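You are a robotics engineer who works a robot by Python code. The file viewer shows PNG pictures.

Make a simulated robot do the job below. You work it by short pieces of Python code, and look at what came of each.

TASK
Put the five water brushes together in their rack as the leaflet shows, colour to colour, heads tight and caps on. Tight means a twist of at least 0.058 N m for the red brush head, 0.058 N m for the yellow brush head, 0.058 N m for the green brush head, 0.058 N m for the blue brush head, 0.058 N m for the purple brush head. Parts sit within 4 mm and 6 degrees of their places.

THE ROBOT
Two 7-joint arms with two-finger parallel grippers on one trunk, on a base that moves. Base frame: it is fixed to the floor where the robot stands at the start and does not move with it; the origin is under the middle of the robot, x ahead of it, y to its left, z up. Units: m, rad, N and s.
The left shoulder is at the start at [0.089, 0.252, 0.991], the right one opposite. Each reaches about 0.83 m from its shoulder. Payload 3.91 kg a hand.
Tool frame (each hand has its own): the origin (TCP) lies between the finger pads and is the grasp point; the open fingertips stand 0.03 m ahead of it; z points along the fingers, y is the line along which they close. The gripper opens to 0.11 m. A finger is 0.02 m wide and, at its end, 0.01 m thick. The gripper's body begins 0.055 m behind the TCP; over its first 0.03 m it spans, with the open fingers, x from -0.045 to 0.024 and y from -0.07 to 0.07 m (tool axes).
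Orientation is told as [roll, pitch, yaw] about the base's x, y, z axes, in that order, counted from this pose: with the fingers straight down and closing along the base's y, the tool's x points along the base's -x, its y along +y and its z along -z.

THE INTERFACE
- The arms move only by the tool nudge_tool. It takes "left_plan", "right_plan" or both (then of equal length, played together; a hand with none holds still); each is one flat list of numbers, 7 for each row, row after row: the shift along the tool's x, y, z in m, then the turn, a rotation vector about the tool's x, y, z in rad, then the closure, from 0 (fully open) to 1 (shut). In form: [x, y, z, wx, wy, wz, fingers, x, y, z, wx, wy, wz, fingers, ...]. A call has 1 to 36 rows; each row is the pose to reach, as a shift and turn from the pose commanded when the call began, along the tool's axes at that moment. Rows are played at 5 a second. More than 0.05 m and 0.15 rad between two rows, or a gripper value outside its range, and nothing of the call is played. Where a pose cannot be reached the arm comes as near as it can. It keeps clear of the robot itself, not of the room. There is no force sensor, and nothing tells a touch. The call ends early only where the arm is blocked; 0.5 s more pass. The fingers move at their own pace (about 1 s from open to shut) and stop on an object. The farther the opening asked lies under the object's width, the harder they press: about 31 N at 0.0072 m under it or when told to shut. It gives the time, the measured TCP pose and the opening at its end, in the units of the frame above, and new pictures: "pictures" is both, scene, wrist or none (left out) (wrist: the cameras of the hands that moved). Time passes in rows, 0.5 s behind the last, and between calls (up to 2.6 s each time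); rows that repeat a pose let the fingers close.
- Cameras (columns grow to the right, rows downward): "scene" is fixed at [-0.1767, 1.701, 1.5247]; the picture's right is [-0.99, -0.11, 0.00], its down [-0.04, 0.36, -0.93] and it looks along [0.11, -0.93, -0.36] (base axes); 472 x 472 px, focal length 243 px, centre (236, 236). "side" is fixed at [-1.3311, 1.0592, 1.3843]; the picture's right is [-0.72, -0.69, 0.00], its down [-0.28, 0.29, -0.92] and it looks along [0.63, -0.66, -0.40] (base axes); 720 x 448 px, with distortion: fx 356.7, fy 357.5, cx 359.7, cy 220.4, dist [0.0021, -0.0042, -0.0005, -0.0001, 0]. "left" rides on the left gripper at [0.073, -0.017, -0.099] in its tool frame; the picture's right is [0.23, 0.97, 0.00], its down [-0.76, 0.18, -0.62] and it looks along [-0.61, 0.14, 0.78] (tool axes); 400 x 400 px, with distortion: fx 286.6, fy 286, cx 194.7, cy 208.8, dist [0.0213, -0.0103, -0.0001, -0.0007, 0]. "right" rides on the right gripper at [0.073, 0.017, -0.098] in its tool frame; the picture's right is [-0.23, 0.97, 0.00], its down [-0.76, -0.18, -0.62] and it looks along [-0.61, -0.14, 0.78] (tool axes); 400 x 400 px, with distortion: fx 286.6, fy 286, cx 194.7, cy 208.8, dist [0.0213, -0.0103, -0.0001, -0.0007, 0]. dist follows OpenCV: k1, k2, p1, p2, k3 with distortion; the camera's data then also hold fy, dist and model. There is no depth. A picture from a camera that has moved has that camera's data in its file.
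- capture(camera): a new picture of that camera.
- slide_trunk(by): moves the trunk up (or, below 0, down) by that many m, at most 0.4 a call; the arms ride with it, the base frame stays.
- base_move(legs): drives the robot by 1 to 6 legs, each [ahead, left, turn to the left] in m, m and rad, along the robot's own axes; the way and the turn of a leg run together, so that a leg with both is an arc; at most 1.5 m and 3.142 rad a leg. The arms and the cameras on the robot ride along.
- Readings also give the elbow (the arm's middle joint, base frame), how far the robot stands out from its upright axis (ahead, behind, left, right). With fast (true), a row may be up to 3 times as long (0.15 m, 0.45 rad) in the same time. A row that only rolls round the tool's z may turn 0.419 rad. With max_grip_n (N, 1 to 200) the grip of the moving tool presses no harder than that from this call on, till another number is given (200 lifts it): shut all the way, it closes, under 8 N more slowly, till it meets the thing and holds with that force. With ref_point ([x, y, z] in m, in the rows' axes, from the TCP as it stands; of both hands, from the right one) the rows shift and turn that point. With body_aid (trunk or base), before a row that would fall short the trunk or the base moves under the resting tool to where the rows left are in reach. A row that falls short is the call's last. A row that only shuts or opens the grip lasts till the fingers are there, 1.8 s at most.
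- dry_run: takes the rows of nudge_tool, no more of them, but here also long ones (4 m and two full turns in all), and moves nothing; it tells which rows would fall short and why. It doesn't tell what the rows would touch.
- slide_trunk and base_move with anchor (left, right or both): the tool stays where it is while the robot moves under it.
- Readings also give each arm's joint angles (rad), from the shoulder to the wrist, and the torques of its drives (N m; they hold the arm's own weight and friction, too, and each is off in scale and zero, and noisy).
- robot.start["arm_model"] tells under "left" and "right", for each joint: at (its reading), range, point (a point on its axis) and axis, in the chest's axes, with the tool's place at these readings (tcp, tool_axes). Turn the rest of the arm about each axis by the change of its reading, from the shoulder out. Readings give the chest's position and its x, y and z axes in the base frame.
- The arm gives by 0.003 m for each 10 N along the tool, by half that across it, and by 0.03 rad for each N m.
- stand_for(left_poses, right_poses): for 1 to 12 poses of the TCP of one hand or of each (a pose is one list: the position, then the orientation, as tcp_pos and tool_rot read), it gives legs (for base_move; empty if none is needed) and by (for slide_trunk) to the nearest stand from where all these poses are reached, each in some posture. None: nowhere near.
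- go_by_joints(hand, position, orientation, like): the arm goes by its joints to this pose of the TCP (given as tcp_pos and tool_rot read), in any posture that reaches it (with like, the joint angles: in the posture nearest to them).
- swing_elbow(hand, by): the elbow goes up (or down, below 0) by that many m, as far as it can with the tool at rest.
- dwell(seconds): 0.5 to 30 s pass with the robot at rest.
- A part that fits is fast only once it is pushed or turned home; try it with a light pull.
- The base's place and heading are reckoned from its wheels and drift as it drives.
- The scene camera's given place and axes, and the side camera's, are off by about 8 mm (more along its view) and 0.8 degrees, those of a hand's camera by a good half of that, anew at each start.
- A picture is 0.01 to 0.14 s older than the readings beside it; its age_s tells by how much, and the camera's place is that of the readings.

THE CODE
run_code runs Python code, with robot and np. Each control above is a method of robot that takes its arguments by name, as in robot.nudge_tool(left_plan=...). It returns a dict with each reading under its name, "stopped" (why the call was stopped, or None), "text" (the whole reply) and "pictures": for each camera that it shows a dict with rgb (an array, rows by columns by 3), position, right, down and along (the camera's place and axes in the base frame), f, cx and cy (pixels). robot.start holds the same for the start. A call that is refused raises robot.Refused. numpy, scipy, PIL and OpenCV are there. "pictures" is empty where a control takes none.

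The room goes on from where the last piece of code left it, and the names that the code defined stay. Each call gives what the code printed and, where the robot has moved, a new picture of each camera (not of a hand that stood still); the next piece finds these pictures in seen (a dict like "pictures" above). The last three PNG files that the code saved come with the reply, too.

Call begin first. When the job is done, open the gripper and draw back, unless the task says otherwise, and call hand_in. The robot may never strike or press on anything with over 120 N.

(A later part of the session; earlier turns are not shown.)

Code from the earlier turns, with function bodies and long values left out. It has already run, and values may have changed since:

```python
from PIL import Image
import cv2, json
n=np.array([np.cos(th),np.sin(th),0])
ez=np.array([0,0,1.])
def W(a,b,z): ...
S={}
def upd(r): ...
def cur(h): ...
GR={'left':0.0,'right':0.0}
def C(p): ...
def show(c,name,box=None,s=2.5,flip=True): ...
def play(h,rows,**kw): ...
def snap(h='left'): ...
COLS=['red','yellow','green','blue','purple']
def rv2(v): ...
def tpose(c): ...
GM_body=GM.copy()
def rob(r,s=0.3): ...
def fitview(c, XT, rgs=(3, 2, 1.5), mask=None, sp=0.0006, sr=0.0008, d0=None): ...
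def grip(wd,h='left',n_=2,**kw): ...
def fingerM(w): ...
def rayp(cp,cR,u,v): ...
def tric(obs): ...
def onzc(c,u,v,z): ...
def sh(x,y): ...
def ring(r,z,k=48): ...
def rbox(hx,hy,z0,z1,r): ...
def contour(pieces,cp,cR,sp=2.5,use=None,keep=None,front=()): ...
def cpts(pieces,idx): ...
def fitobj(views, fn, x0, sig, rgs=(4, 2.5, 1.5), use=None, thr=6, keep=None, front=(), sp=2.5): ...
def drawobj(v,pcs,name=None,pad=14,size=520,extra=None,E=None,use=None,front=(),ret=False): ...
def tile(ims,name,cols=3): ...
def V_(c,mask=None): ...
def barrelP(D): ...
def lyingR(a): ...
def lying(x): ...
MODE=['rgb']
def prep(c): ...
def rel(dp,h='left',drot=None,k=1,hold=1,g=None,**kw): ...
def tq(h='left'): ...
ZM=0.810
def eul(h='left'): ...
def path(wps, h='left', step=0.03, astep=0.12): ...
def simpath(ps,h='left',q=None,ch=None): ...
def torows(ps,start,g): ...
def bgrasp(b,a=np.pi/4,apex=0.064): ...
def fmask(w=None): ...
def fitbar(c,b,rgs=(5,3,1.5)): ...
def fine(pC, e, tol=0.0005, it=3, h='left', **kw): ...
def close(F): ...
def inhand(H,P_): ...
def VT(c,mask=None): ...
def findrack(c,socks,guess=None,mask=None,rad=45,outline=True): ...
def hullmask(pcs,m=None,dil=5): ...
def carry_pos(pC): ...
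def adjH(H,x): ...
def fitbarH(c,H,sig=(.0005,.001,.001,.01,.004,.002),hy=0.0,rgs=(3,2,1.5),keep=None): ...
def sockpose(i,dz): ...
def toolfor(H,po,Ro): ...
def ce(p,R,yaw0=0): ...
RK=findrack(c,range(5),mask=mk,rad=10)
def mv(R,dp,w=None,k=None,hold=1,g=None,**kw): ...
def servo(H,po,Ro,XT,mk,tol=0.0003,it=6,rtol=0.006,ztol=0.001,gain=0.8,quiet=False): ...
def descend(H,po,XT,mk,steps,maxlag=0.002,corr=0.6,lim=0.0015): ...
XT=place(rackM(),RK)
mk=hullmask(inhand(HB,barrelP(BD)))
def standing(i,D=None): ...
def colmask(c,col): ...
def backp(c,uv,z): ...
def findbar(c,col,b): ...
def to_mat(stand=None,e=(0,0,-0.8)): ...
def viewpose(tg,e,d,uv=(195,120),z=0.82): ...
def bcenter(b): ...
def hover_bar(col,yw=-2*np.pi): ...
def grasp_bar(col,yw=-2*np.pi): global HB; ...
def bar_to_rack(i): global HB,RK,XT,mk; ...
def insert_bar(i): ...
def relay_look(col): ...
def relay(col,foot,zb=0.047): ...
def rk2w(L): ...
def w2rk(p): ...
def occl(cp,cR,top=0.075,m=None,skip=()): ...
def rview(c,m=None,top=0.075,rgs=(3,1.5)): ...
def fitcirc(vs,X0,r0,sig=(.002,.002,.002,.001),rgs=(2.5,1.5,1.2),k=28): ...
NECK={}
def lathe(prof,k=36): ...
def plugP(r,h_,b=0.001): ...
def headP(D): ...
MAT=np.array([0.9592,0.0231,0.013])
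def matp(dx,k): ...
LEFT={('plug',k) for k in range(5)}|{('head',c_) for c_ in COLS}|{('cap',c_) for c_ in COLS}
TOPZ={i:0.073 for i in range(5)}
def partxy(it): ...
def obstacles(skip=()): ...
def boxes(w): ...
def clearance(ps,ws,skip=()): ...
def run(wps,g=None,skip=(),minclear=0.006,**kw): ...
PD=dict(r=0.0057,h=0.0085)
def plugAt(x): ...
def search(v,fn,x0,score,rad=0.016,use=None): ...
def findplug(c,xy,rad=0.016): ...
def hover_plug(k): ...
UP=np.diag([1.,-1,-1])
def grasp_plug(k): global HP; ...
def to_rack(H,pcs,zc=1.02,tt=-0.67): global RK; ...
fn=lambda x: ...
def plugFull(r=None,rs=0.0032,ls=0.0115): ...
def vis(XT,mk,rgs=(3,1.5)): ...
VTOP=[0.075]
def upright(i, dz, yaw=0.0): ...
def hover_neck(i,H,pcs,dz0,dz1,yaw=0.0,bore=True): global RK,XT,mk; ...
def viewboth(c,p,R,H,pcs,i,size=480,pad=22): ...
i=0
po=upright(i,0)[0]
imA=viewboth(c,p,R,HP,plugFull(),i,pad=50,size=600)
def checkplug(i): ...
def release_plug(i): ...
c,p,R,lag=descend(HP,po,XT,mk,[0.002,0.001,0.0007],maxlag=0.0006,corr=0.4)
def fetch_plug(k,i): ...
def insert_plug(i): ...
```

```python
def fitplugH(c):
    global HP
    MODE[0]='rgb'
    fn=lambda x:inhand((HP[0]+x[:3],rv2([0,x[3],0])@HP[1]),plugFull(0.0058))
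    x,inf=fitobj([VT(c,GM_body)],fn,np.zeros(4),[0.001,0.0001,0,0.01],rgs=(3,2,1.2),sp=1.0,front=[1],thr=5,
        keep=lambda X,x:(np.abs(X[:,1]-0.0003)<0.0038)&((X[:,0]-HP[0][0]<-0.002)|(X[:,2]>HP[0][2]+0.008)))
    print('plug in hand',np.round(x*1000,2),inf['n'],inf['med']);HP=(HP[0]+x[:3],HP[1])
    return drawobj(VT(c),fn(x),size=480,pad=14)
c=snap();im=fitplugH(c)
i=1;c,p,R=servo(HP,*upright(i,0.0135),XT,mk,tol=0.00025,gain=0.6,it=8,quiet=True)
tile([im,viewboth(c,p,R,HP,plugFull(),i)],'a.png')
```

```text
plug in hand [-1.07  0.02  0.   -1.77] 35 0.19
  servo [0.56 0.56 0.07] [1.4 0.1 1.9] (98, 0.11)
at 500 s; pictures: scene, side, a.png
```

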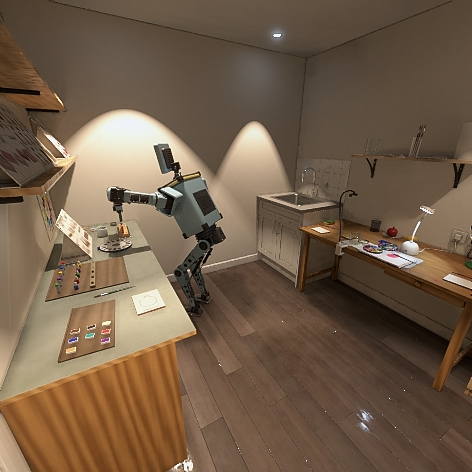

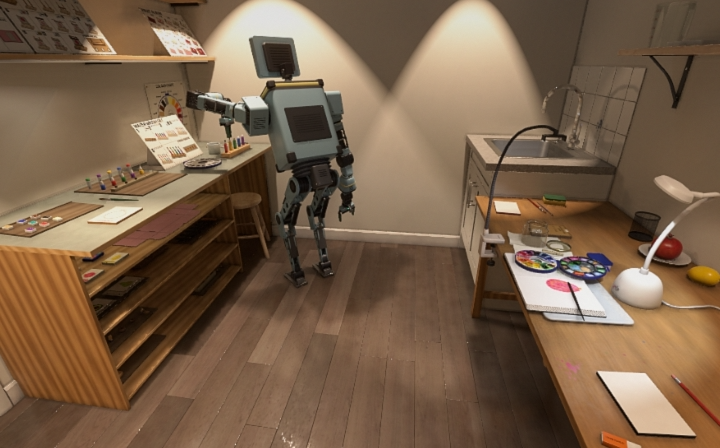

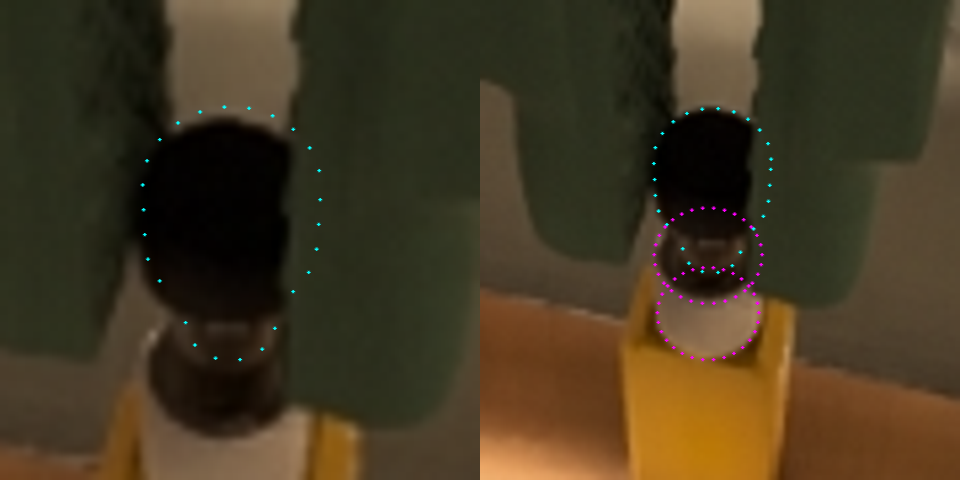

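```python
def fitplugH(c):
    global HP
    MODE[0]='rgb';H0=HP
    fn=lambda x:inhand((H0[0]+x[:3],rv2([0,x[3],0])@H0[1]),plugFull(0.0058))
    x,inf=fitobj([VT(c,GM_body)],fn,np.zeros(4),[0.001,0.0001,0,0.01],rgs=(3,2,1.2),sp=1.0,front=[1],thr=5,
        keep=lambda X,x:(np.abs(X[:,1]-0.0003)<0.0038)&((X[:,0]-H0[0][0]<-0.002)|(X[:,2]>H0[0][2]+0.008)))
    print('plug in hand',np.round(x*1000,2),inf['n'],inf['med']);HP=(H0[0]+x[:3],H0[1])
    return drawobj(VT(c),fn(x),size=480,pad=14)
c,p,R=servo(HP,*upright(i,0.0135),XT,mk,tol=0.0003,gain=0.4,it=10)
insert_plug(1)
```

```text
servo [0.56 0.57 0.09] [1.4 0.1 1.9] (98, 0.1)
  servo [ 0.24 -0.06 -0.16] [ 0.9 -0.5  2.4] (98, 0.11)
  at [-0.04 -0.08 12.53] lag 0.9 [14.72 -3.    7.17 -0.74 -0.13  0.18] (98, 0.13)
  at [-0.04  0.06 10.46] lag 0.8 [14.89 -2.63  7.61 -0.52 -0.08  0.08] (98, 0.12)
  at [0.37 0.98 7.19] lag 0.5 [15.35 -2.24  7.56 -0.27 -0.07  0.12] (97, 0.12)
  at [0.26 0.93 4.06] lag 0.4 [15.13 -2.38  7.3  -0.23 -0.12  0.11] (97, 0.11)
  at [ 0.65 -0.46  2.09] lag 0.4 [15.   -2.6   7.58 -0.05 -0.13  0.14] (97, 0.14)
  at [ 0.45 -0.36  1.15] lag 0.0 [14.81 -2.04  7.3   0.04 -0.15  0.08] (98, 0.1)
  at [ 0.46 -0.36  0.2 ] lag 0.1 [15.09 -2.19  7.53 -0.54 -0.08  0.11] (97, 0.11)
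  at [-0.6  -0.13 -0.41] lag 0.5 [14.6  -2.15  6.97 -0.21 -0.1   0.04] (95, 0.12)
  at [-0.22 -0.11 -0.57] lag 1.3 [12.88 -2.84  6.09 -0.55  0.02  0.  ] (95, 0.13)
  at [-0.22 -0.35 -0.6 ] lag 2.3 [12.3  -3.04  5.89 -0.29  0.05  0.12] (95, 0.12)
plug offset [-0.35 -0.03 -0.04] 43 0.19
at 510 s; pictures: scene, left, side, c.png
```

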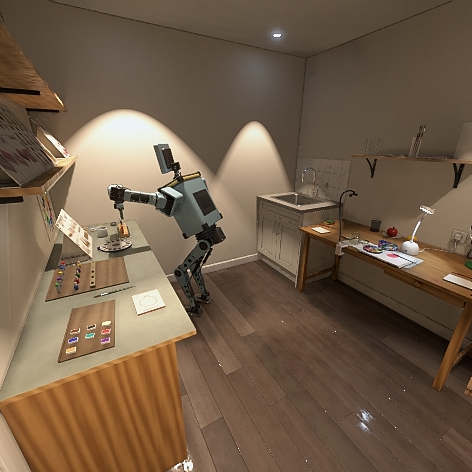

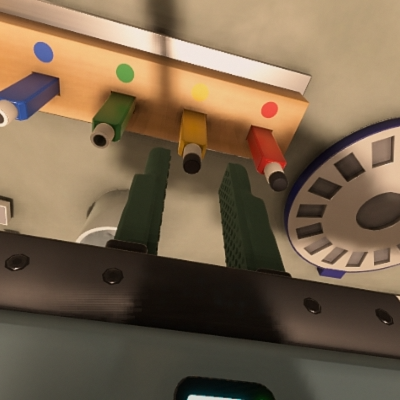

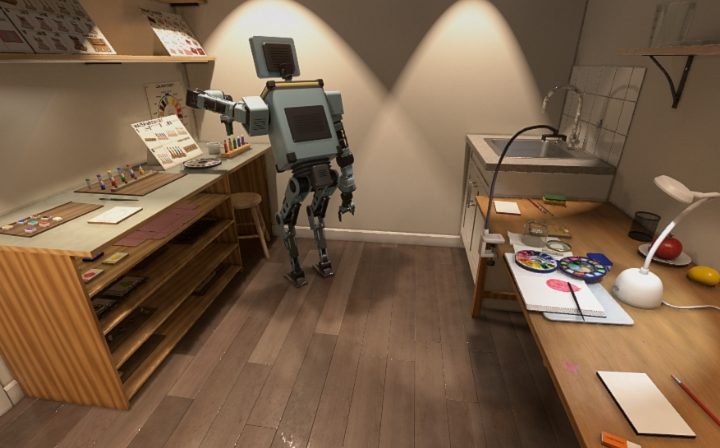

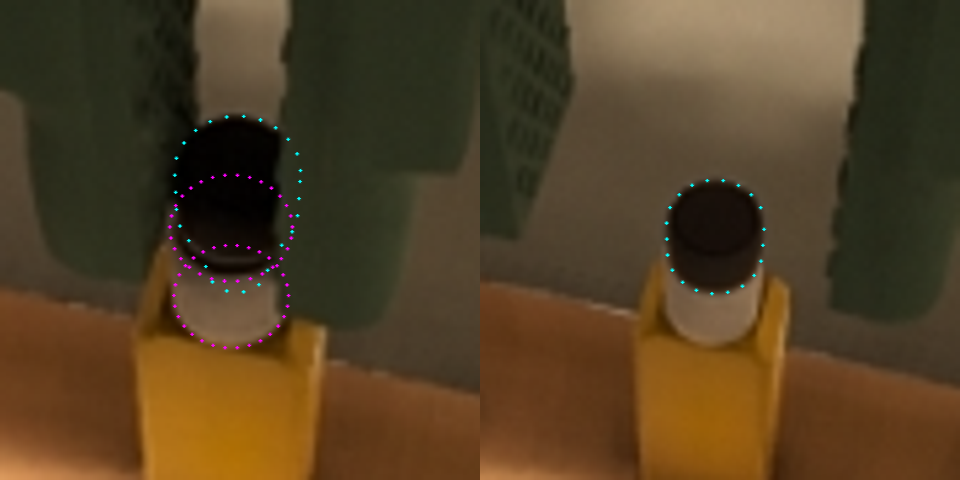

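```python
def do_plug(k,i):
    fetch_plug(k,i)
    c=snap();im=fitplugH(c)
    c,p,R=servo(HP,*upright(i,0.0130),XT,mk,tol=0.0003,gain=0.4,it=10,quiet=True)
    im2=viewboth(c,p,R,HP,plugFull(),i)
    ok=insert_plug(i);cc=Image.open('c.png').copy()
    import os
    for f_ in('a.png','b.png','c.png'): os.remove(f_)
    tile([im,im2,cc.crop((0,0,480,480)),cc.crop((480,0,960,480))],'a.png',4);return ok
_servo=servo
def servo(*a,**k):
    if k.get('gain',0.8)==0.6: k['gain']=0.4;k['tol']=0.0006
    return _servo(*a,**k)
do_plug(2,2)
```

```text
base [ 0.3014  0.0882 -0.807 ] 
plug [962.41  25.86 822.4    5.96   8.5 ] 0.57 35 0.1
plug [963.35  26.45 822.4    5.88   8.5 ] 0.45 44 0.17
plug [962.19  26.42 822.4    5.85   8.5 ] None 46 0.15
before [ 1.0976 -0.1271 29.4001]
w 0.011 z 29.988288158809052
w 0.011
base [ 0.193  -0.4573 -0.813 ] 
dots ['red', 'yellow', 'green', 'blue', 'purple'] [ 0.7548 -0.6696  0.8399  0.0003]
rack [ 0.7552 -0.6695  0.8391  0.0001] 132 0.13
dots ['red', 'green', 'blue', 'purple'] [ 0.7567 -0.6701  0.8391 -0.0009]
rack [ 0.7568 -0.6701  0.8393 -0.0009] 124 0.1
bore shift [-0.02 -0.01  0.  ] (19, 0.05)
  servo 1 [0.18 0.21 0.01] [-3.3 -1.3 -4.7] (120, 0.1)
plug in hand [-0.24  0.03  0.   -2.4 ] 34 0.17
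  servo 0 [-0.06  0.17 -0.48] [-3.3 -1.3 -4.7] (120, 0.11)
  at [ 0.08 -0.15 11.3 ] lag -0.2 [16.39 -1.98  7.52 -0.63 -0.12  0.09] (120, 0.11)
  at [-0.54 -1.08  8.86] lag -0.6 [16.64 -2.03  7.57 -1.29 -0.12  0.1 ] (120, 0.13)
  at [0.17 0.02 6.27] lag -0.2 [16.1  -2.02  7.86 -0.89 -0.15  0.19] (119, 0.12)
  at [ 0.17 -0.11  3.13] lag -0.4 [16.08 -1.88  7.93 -0.38 -0.07  0.1 ] (119, 0.11)
  at [ 0.81 -1.15  0.74] lag -0.8 [16.57 -1.26  7.52 -0.3  -0.12  0.13] (118, 0.1)
  at [-0.12 -0.51 -0.27] lag -0.0 [16.33 -1.26  7.53 -0.45 -0.08  0.09] (118, 0.12)
  at [-0.13 -0.55 -0.67] lag 0.6 [15.63 -1.32  6.97 -0.66 -0.04  0.08] (118, 0.11)
  at [-0.15 -0.47 -0.74] lag 1.5 [15.43 -1.94  6.99 -0.72 -0.06  0.11] (118, 0.11)
  at [-0.05  0.14 -0.9 ] lag 2.4 [14.04 -1.34  6.24 -0.19 -0.08  0.12] (117, 0.1)
plug offset [-0.36 -0.19 -0.04] 43 0.24
at 545 s; pictures: scene, right, left, side, a.png
```

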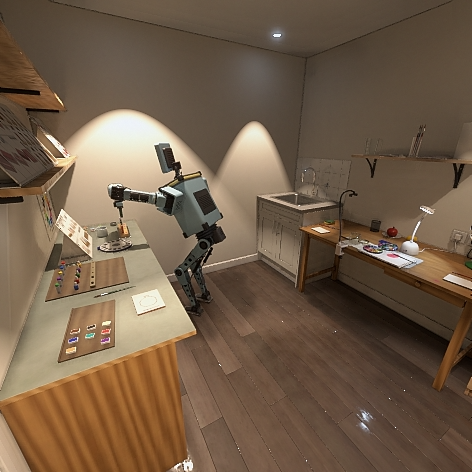

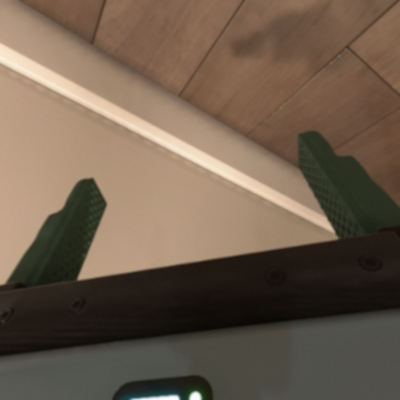

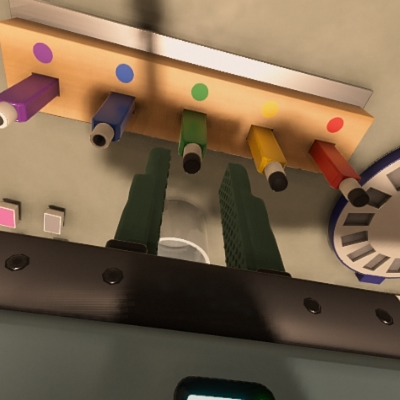

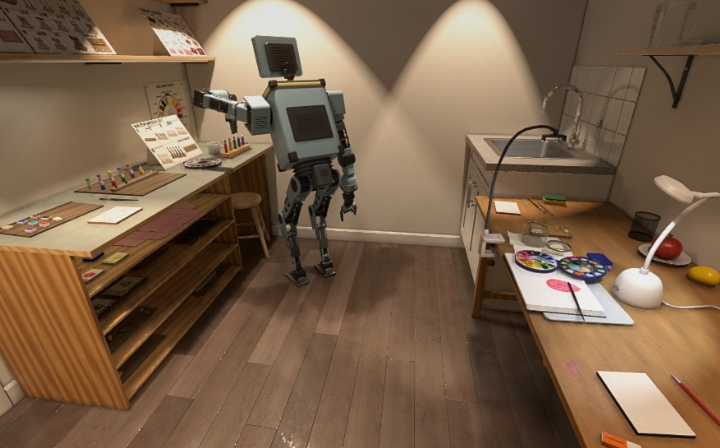

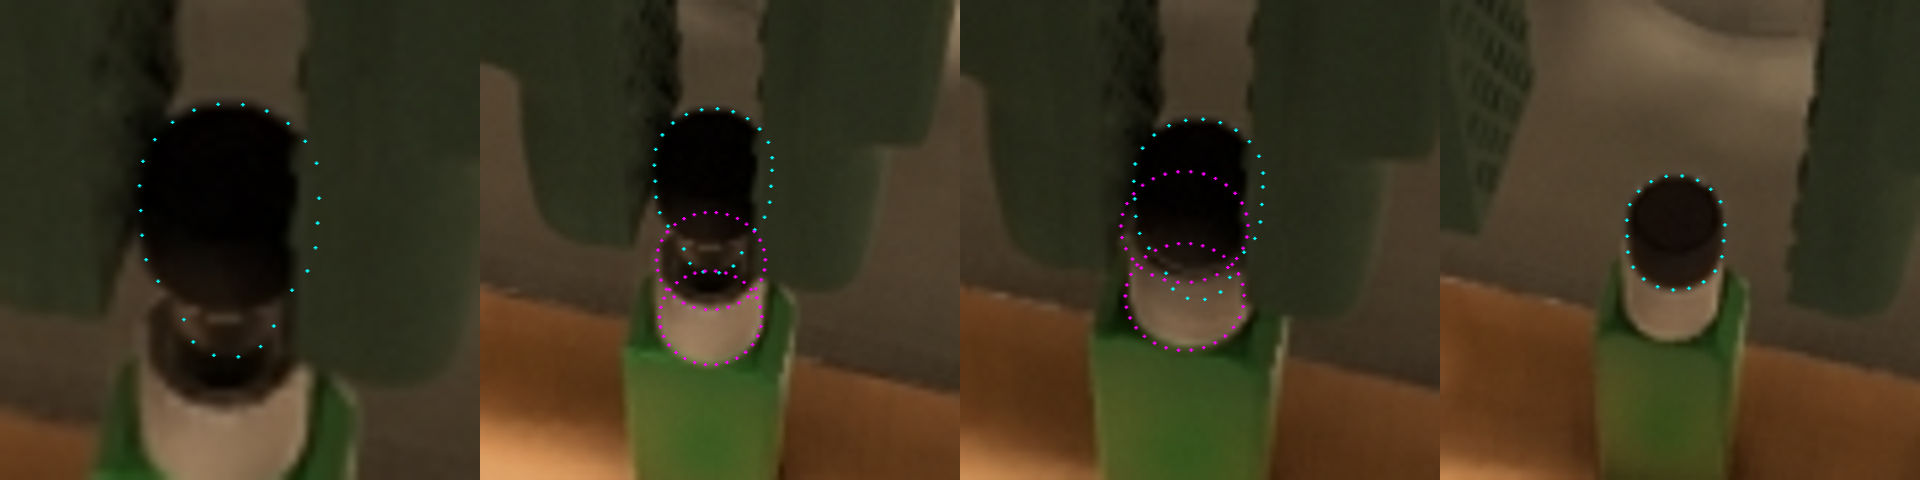

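```python
do_plug(1,3)
```

```text
base [ 0.2988  0.0891 -0.816 ] 
plug [962.22  91.7  822.4    5.91   8.5 ] 0.65 35 0.06
plug [961.53  91.32 822.4    5.87   8.5 ] 0.41 45 0.16
plug [962.27  91.88 822.4    5.87   8.5 ] None 49 0.13
before [-1.3375  0.412  30.1117]
w 0.011 z 29.677187885190026
w 0.011
base [ 0.2083 -0.4424 -0.805 ] 
dots ['red', 'green', 'blue', 'purple'] [ 0.7605 -0.6715  0.8393 -0.0005]
rack [ 0.7604 -0.6715  0.8397 -0.0002] 136 0.09
dots ['red', 'green', 'blue', 'purple'] [ 0.7597 -0.6722  0.8397 -0.0012]
rack [ 0.7598 -0.672   0.8393 -0.0004] 120 0.09
bore shift [0.06 0.06 0.  ] (17, 0.07)
  servo 3 [0.38 0.05 0.43] [-2.3 -0.2  1.8] (98, 0.1)
plug in hand [ 0.84  0.02  0.   -2.73] 34 0.19
  servo 3 [ 0.02 -0.19 -0.1 ] [-0.7  0.7  1.8] (98, 0.1)
  at [ 0.05  0.19 10.78] lag -0.3 [18.6   0.18  7.42 -0.63 -0.11  0.13] (99, 0.1)
  at [-0.04  0.16  9.88] lag 0.8 [18.56  0.04  7.41 -0.74 -0.12  0.15] (99, 0.11)
  at [-0.08  0.06  6.24] lag 0.1 [18.93 -0.34  7.36 -0.74 -0.15  0.13] (99, 0.14)
  at [-0.36  0.18  3.11] lag 0.0 [18.72 -0.03  7.55 -0.78 -0.1   0.08] (99, 0.12)
  at [-0.19  0.64  1.65] lag 0.6 [18.67 -1.11  7.54 -1.25 -0.09  0.1 ] (99, 0.13)
  at [-0.09  0.52  0.64] lag -0.0 [18.57 -0.85  7.08 -0.77 -0.15  0.18] (98, 0.11)
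  at [-0.61 -0.3  -0.63] lag -0.3 [18.87 -0.61  7.69 -1.38 -0.13  0.13] (97, 0.12)
  at [ 0.57 -0.76 -1.04] lag 0.3 [17.89 -0.8   7.07 -1.21 -0.01  0.  ] (97, 0.13)
  at [-0.63 -0.43 -0.9 ] lag 1.5 [18.17 -0.18  6.65 -0.16 -0.05  0.19] (97, 0.11)
  at [-0.22 -0.77 -0.97] lag 2.4 [16.03 -0.18  5.65 -0.2  -0.11  0.21] (97, 0.1)
plug offset [-0.42 -0.3  -0.04] 43 0.26
at 585 s; pictures: scene, right, left, side, a.png
```

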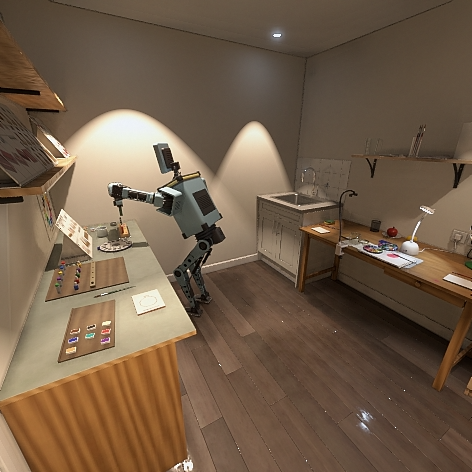

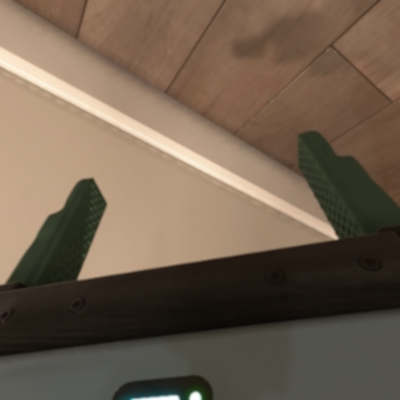

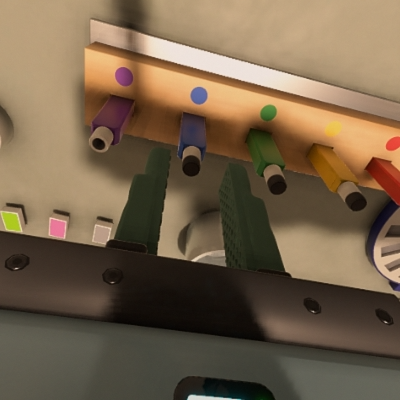

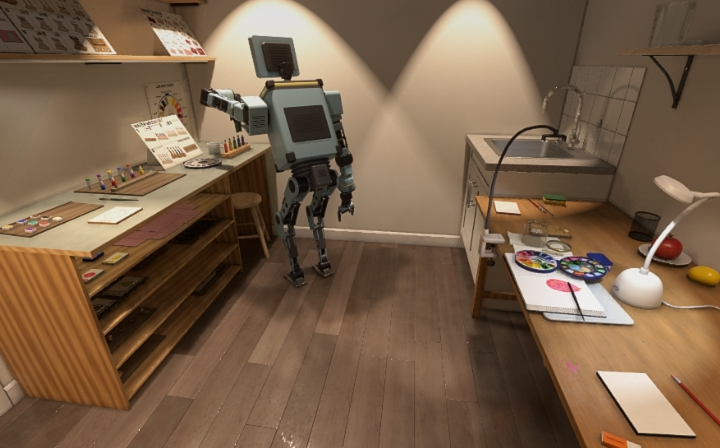

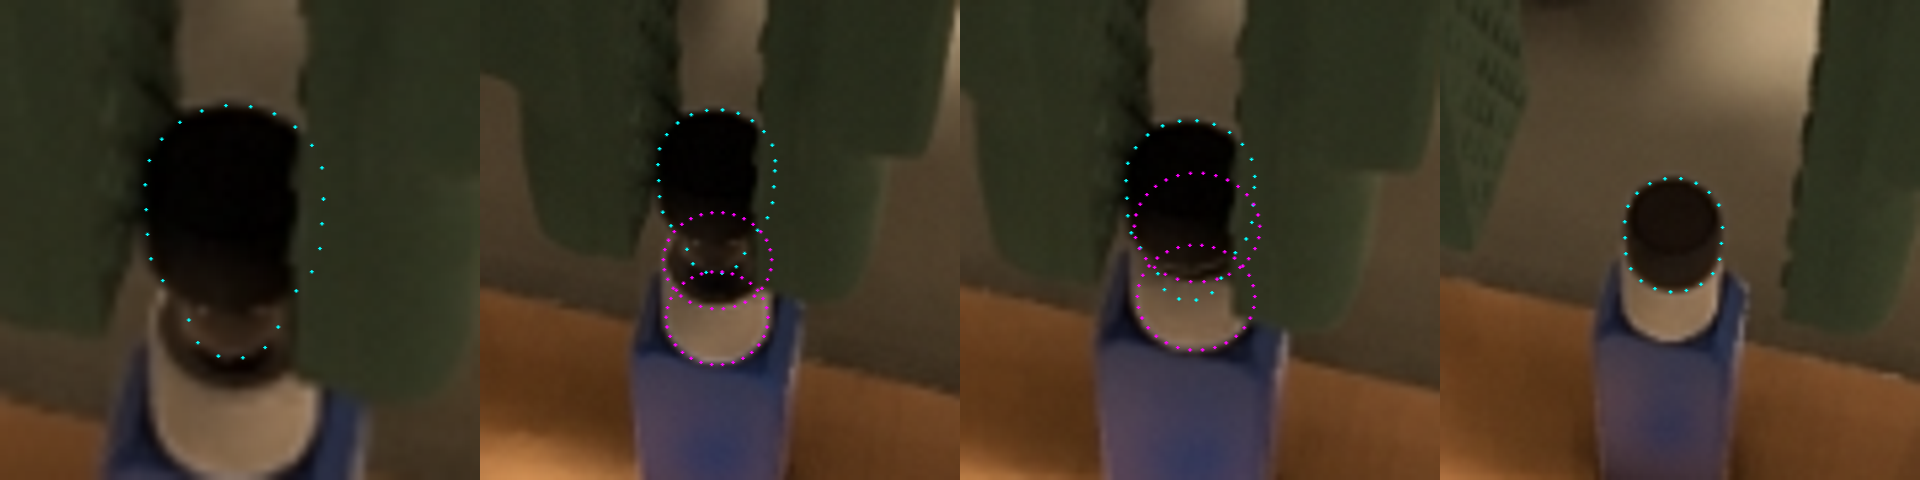

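```python
do_plug(0,4)
```

```text
base [ 0.2937  0.0873 -0.792 ] 
plug [962.08 163.82 822.4    5.84   8.5 ] 0.7 34 0.07
plug [962.35 164.21 822.4    5.87   8.5 ] 0.47 43 0.25
plug [962.19 163.76 822.4    5.87   8.5 ] None 48 0.14
before [ 0.416   0.1119 30.0334]
w 0.0109 z 29.98762028968105
w 0.0109
base [ 0.1897 -0.4552 -0.79  ] 
dots ['red', 'yellow', 'green', 'blue', 'purple'] [ 0.7629 -0.6704  0.8393  0.0004]
rack [ 0.7628 -0.6703  0.8398 -0.0005] 130 0.1
dots ['green', 'blue', 'purple'] [ 0.7617 -0.6706  0.8398 -0.0001]
rack [ 0.7619 -0.6706  0.8401 -0.0005] 90 0.09
bore shift [-0.14  0.08  0.  ] (16, 0.05)
  servo 6 [ 0.35 -0.05 -0.94] [ 2.  -3.1 -2.9] (75, 0.12)
plug in hand [-0.33  0.02  0.   -2.35] 33 0.17
  servo 3 [-0.11 -0.15 -0.11] [ 2.3 -3.1 -2.6] (75, 0.11)
  at [-1.13  0.57 11.39] lag 0.3 [20.67  0.68  6.63 -0.2  -0.13  0.14] (76, 0.11)
  at [0.01 0.28 8.9 ] lag -0.2 [20.52 -0.44  6.53  0.05 -0.09  0.13] (76, 0.1)
  at [-0.59 -0.68  5.35] lag -0.8 [21.24  0.23  6.4   0.12 -0.14  0.14] (74, 0.12)
  at [0.44 0.14 3.12] lag 0.0 [20.28  0.49  6.52  0.1  -0.09  0.11] (74, 0.12)
  at [ 0.11 -0.53  1.39] lag 0.3 [20.61  0.11  6.51 -0.68 -0.06  0.07] (74, 0.11)
  at [ 0.2  -0.71  0.46] lag 0.1 [20.72 -0.12  6.71 -0.13 -0.1   0.09] (75, 0.1)
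  at [-0.24  0.74 -0.79] lag -0.2 [20.3   0.23  6.79 -0.29 -0.06  0.06] (75, 0.14)
  at [ 0.22 -0.9  -1.3 ] lag 0.3 [19.98 -0.05  6.6  -0.11 -0.05 -0.01] (74, 0.13)
  at [ 0.6   0.14 -1.43] lag 1.2 [19.65  0.26  6.2   0.3  -0.02  0.06] (75, 0.12)
  at [ 0.43  0.06 -1.47] lag 2.1 [18.62  0.28  5.64  0.11  0.02  0.07] (75, 0.12)
plug offset [-0.37 -0.27 -0.04] 43 0.22
at 627 s; pictures: scene, right, left, side, a.png
```

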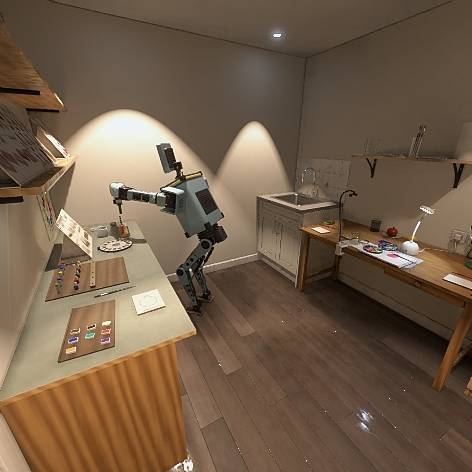

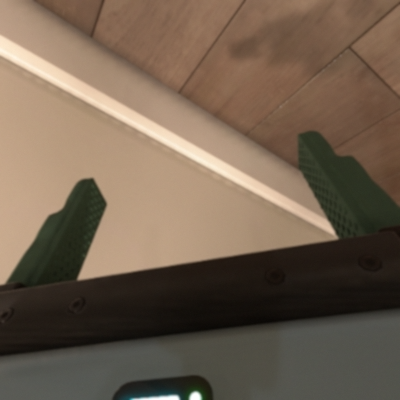

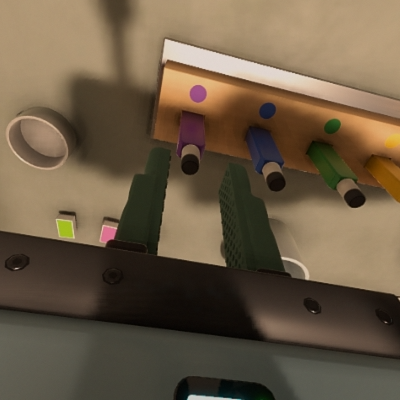

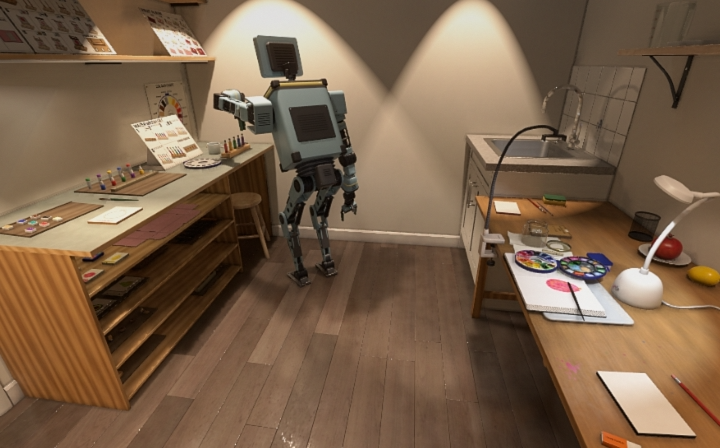

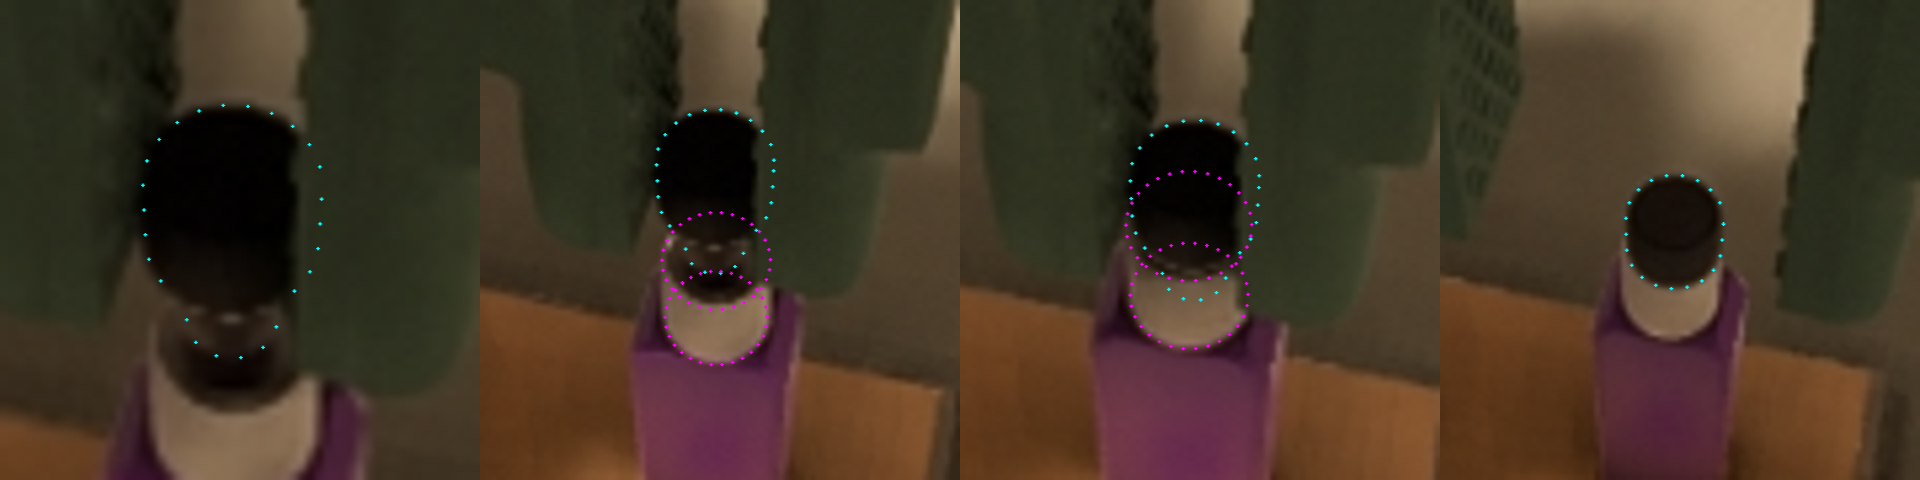

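```python
run([((0.70,-0.76,1.02),None)],g=0.0)
NV_=[]
for e,tt in[((0,0,0),-0.73),((0,0,0),-0.61),((0,0,-np.pi),-0.61),((0,0,-np.pi),-0.73)]:
    pv,_=viewpose((RK[0],tt),e,0.19,(195,140),z=0.915);run([(pv,None),(None,e)]);NV_.append(snap())
run([(None,(0,0,0)),((0.64,-0.67,1.0),(0,-0.6,0)),((0.655,-0.675,0.925),(0,-0.8,0))]);cS=snap();show(cS,'a.png',(0,60,400,260),4)
vs=[rview(c,None,0.082) for c in NV_];MODE[0]='rgb';PLUG={}
for i in range(5):
    NECK[i][2]=0.072
    fn=lambda x:[V+rk2w(NECK[i]+x[:3]) for V in plugP(0.00585,x[3])]
    x,inf=fitobj(vs,fn,[0,0,0,0.0085],[.001,.001,.001,.001],rgs=(2.5,1.5,1.2),sp=1.5,thr=5);print(COLS[i],'plug',np.round(x*1000,2),inf['n'],inf['med'],'neck',np.round((NECK[i]-[0,(2-i)*0.06,0])*1000,2))
    PLUG[i]=x
```

```text
red plug [-1.08 -0.03  0.48  8.41] 80 0.11 neck [ 0.5  -0.14 72.  ]
yellow plug [-0.52 -0.    0.23  8.41] 152 0.13 neck [ 0.45 -0.39 72.  ]
green plug [-0.33 -0.14  0.28  8.41] 165 0.12 neck [ 0.09 -0.25 72.  ]
blue plug [-0.3  -0.16  0.26  8.52] 155 0.13 neck [-0.34 -0.18 72.  ]
purple plug [ 0.07 -0.09  0.42  8.29] 75 0.1 neck [-0.17 -0.17 72.  ]
at 641 s; pictures: scene, left, side, a.png
```

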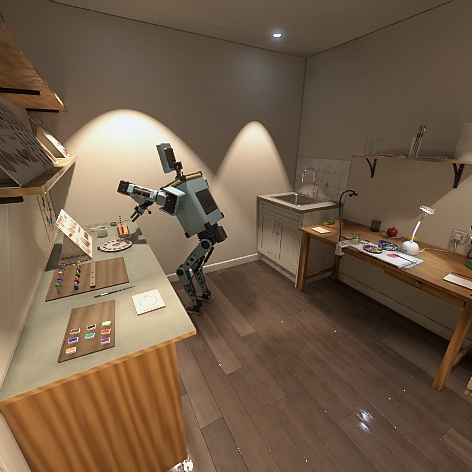

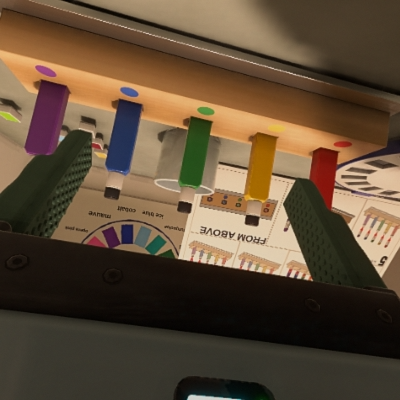

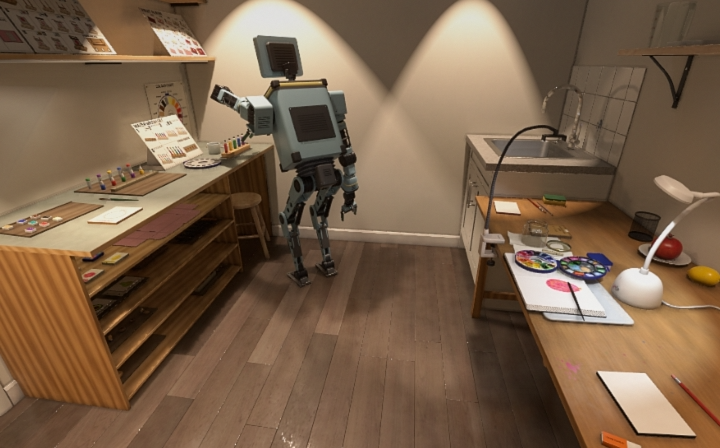

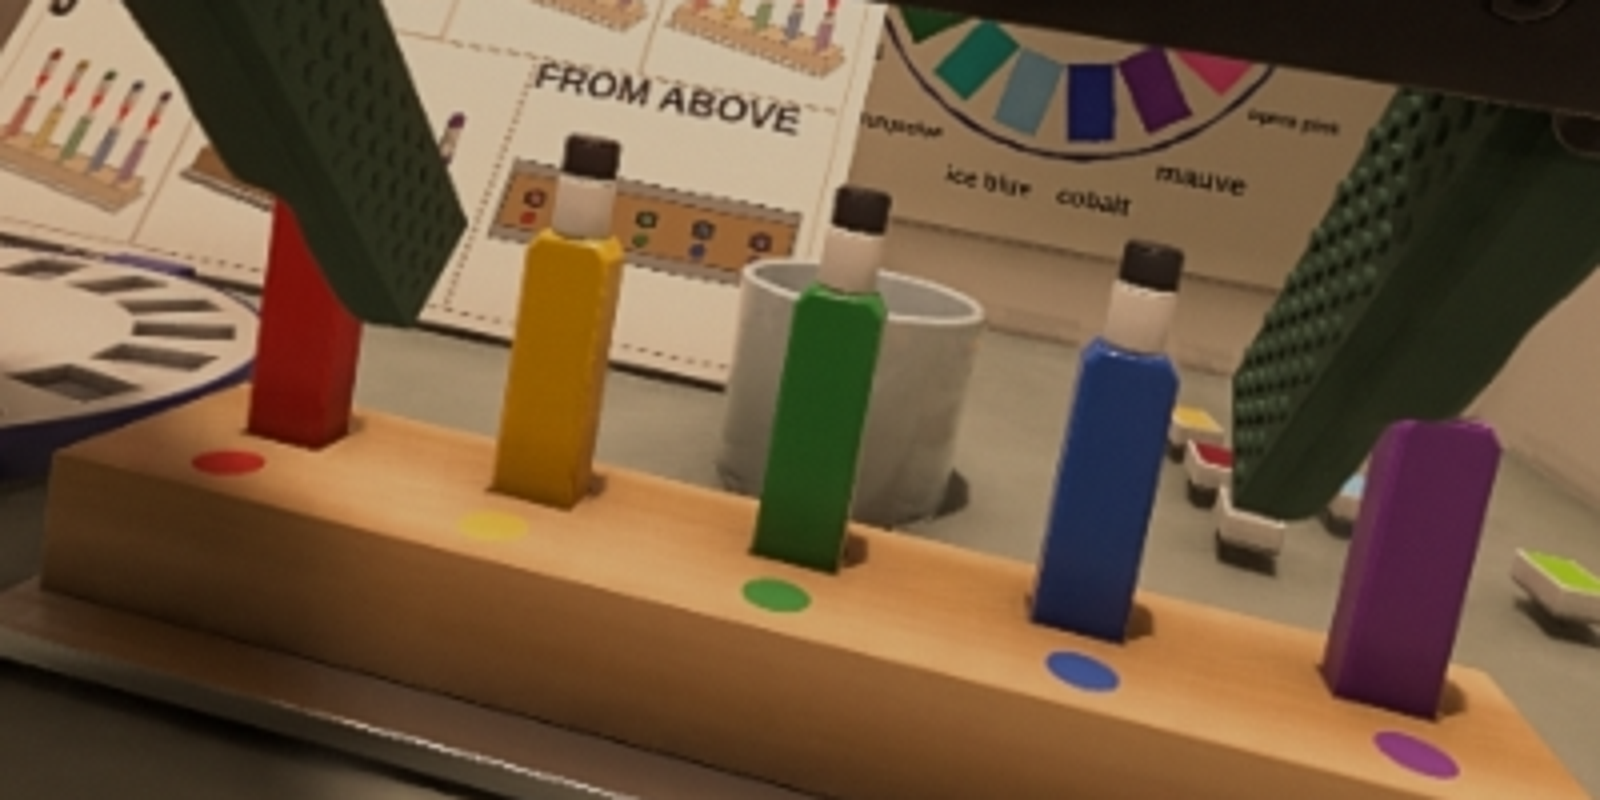

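```python
for i in range(5): NECK[i][:2]+=PLUG[i][:2]*0.8;NECK[i][2]=0.0723
run([((0.64,-0.67,1.0),(0,-0.6,0)),((0.68,-0.67,1.03),(0,0,0))])
def t7(N=8):
    v=[]
    for k in range(N): upd(robot.dwell(seconds=0.5));v.append(S['left_joint torques'][6])
    return np.array(v)
v=t7(12);print('rest',v,v.mean(),v.std())
for a in (0.3,0.3,0.1,0.1,-0.1,-0.3,-0.3):
    play('left',[[0,0,0,0,0,a*u,GR['left']] for u in(0.5,1)]);v0=S['left_joint torques'][6];v=t7(10);print(a,v0,v,round(v.mean(),3),round(v.std(),3))
```

```text
rest [0.04 0.06 0.03 0.03 0.06 0.04 0.01 0.05 0.05 0.04 0.06 0.07] 0.045000000000000005 0.01607275126832159
0.3 0.06 [0.02 0.08 0.02 0.07 0.03 0.04 0.   0.04 0.03 0.  ] 0.033 0.025
0.3 0.04 [0.07 0.   0.07 0.03 0.01 0.03 0.01 0.01 0.02 0.04] 0.029 0.023
0.1 0.04 [0.09 0.05 0.06 0.02 0.04 0.02 0.02 0.01 0.02 0.05] 0.038 0.024
0.1 0.05 [ 0.05 -0.01  0.03  0.05  0.06 -0.04  0.03  0.07  0.05  0.01] 0.03 0.033
-0.1 0.08 [0.   0.06 0.07 0.04 0.03 0.04 0.04 0.04 0.08 0.04] 0.044 0.021
-0.3 0.01 [-0.01  0.07  0.06  0.    0.    0.02  0.06  0.07  0.03  0.01] 0.031 0.03
-0.3 -0.02 [-0.02  0.06  0.02  0.09  0.03  0.07  0.03  0.05  0.04  0.02] 0.039 0.029
at 690 s; pictures: scene, left, side
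```

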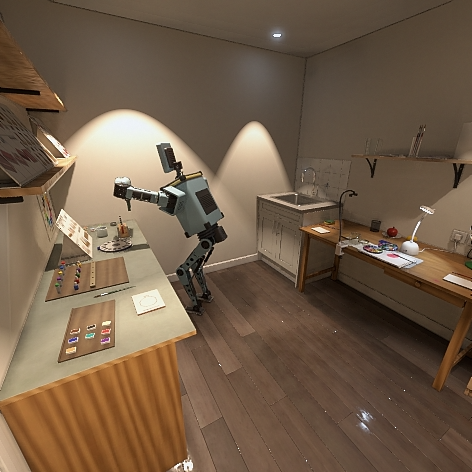

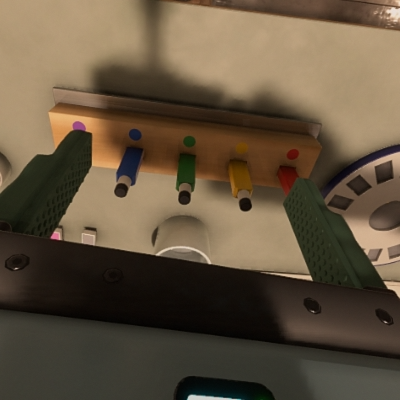

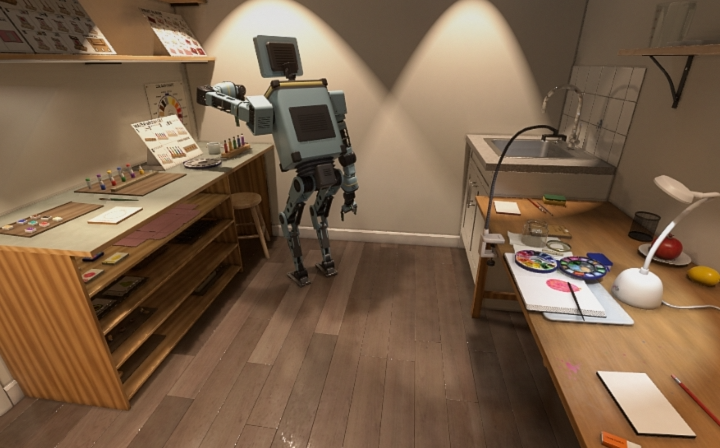

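```python
T7Z=0.035
HD=np.array([0.0093,0.0232,0.0063,0.0104,0.020,0.003])
def headAt(x): D=HD.copy();D[0]=x[3];return [V+W(x[0],x[1],x[2]) for V in headP(D)]
def findhead(c,col,xy,rad=0.016):
    v=V_(c,fmask());x0=np.r_[xy,ZM,HD[0]];sc_=None
    if rad: x0,sc_=search(v,headAt,x0,colmask(c,col),rad,use=[0])
    MODE[0]='chroma';x,inf=fitobj([v],headAt,x0,[.002,.002,0,.0003],rgs=(2.5,1.5),sp=2,use=[0])
    MODE[0]='rgb';x2,inf=fitobj([v],headAt,np.r_[x[:3],HD[0]],[.001,.001,0,.0002],rgs=(1.5,1.2),sp=1.5,thr=5)
    print('head',np.round(x*1000,2),np.round(x2*1000,2),sc_,inf['n'],inf['med']);return x2[:2],drawobj(v,headAt(x2),size=480,pad=16)
ZHG=0.8435
def hover_head(col):
    it=('head',col);xy=partxy(it);p0=C(cur('left')[0]);e=(0,0,0)
    run([((p0[0],p0[1],max(p0[2],0.94)),None),((xy[0]-0.015,xy[1],0.935),(0,0,eul()[2])),(None,e)],g=1-0.06/0.11)
    xy2,im0=findhead(snap(),col,xy);MAT[:2]+=xy2-xy
    run([((xy2[0],xy2[1],0.915),e)],g=1-0.036/0.11)
    run([((xy2[0],xy2[1],ZHG+0.022),e,0.012)],skip=[it])
    c=fine(np.r_[xy2,ZHG+0.022],e,0.0008,1);xy3,im1=findhead(c,col,xy2,0.003);MAT[:2]+=xy3-xy2
    return [im0,im1]
to_mat(e=(0,0,0));tile(hover_head('green'),'a.png')
```

```text
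base [ 0.2945  0.0816 -0.789 ] 
head [1038.83   25.78  810.      9.48] [1038.28   25.33  810.      9.47] 0.66 57 0.15
head [1038.11   24.84  810.      9.47] [1037.6    24.91  810.      9.52] 0.63 92 0.23
at 703 s; pictures: scene, right, left, side, a.png
```

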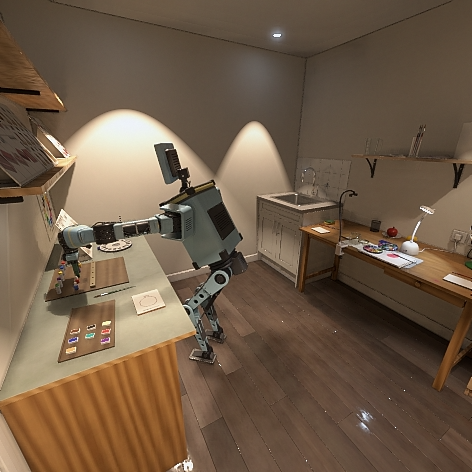

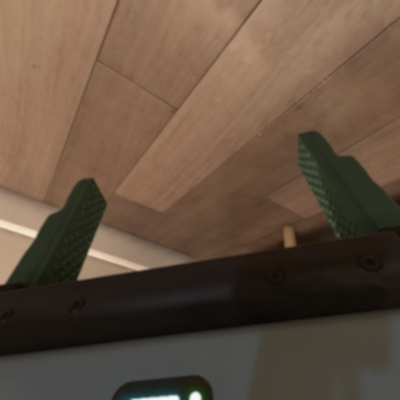

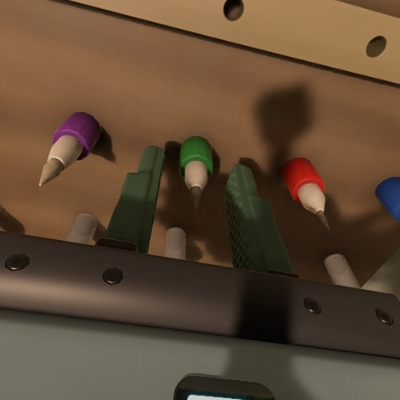

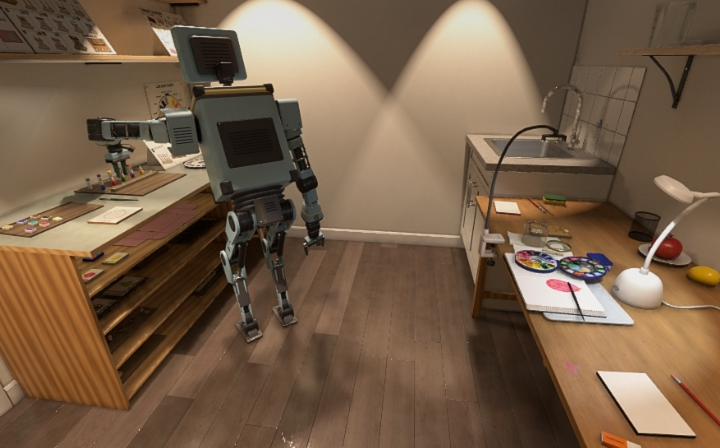

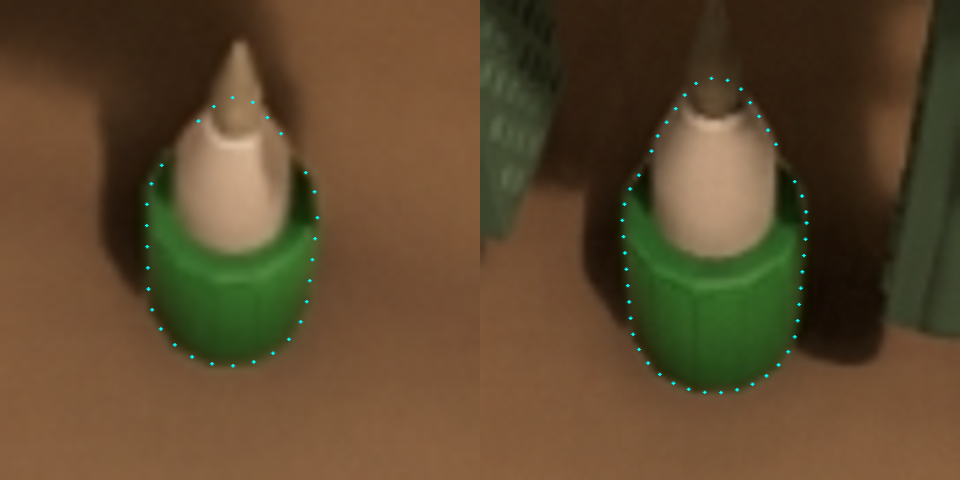

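```python
HD[0]=0.0095
def fitheadH(c,sx=0.001):
    global HH
    MODE[0]='rgb';H0=HH
    fn=lambda x:inhand((H0[0]+x[:3],rv2([0,x[3],0])@H0[1]),headP(HD))
    m=fmask();m=cv2.erode(m,np.ones((3,3),np.uint8))
    x,inf=fitobj([VT(c,m)],fn,np.zeros(4),[sx,0.0002,0,0.004],rgs=(3,2,1.2),sp=1.2,thr=5)
    print('head in hand',np.round(x*1000,2),inf['n'],inf['med']);HH=(H0[0]+x[:3],H0[1])
    return drawobj(VT(c),fn(x),size=480,pad=16)
def grasp_head(col):
    global HH
    it=('head',col);xy=partxy(it);e=(0,0,0);p=np.r_[xy,ZHG]
    fine(p+[0,0,0.005],e,0.0008,1);c0=fine(p,e,0.0006,2)
    xy0,im0=findhead(c0,col,xy,0);tp,tR=tpose(c0);o=tR.T@(W(*xy0,ZM)-tp);print('before',o*1000)
    if np.linalg.norm(o[:2])>0.0006: mv(tR,tR@np.r_[o[:2]*0.7,0]);o[:2]*=0.3
    w=close(10);c1=snap();tp,tR=tpose(c1);z1=tp[2]-ZM;print('w',w,'z',z1*1000)
    HH=(np.array([o[0],0,(o[2]+z1)/2]),UP.copy())
    assert 0.0165<w<0.0205,w
    im1=fitheadH(c1)
    rel([0,0,0.01],k=3);rel([0,0,0.07],k=4);c2=snap();LEFT.discard(it);print('w',S['left_grip_width'],HH[0]*1000)
    return [im0,im1,drawobj(VT(c2),inhand(HH,headP(HD)),size=480,pad=16)]
tile(grasp_head('green'),'a.png')
```

```text
head [1039.1    25.76  810.      9.52] [1038.68   25.85  810.      9.58] None 106 0.27
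before [-0.8501  1.0706 33.9284]
w 0.0189 z 33.66048848114267
head in hand [-0.44 -0.21  0.    0.56] 50 0.19
w 0.0189 [-0.6974 -0.2085 33.7944]
at 710 s; pictures: scene, left, side, a.png
```

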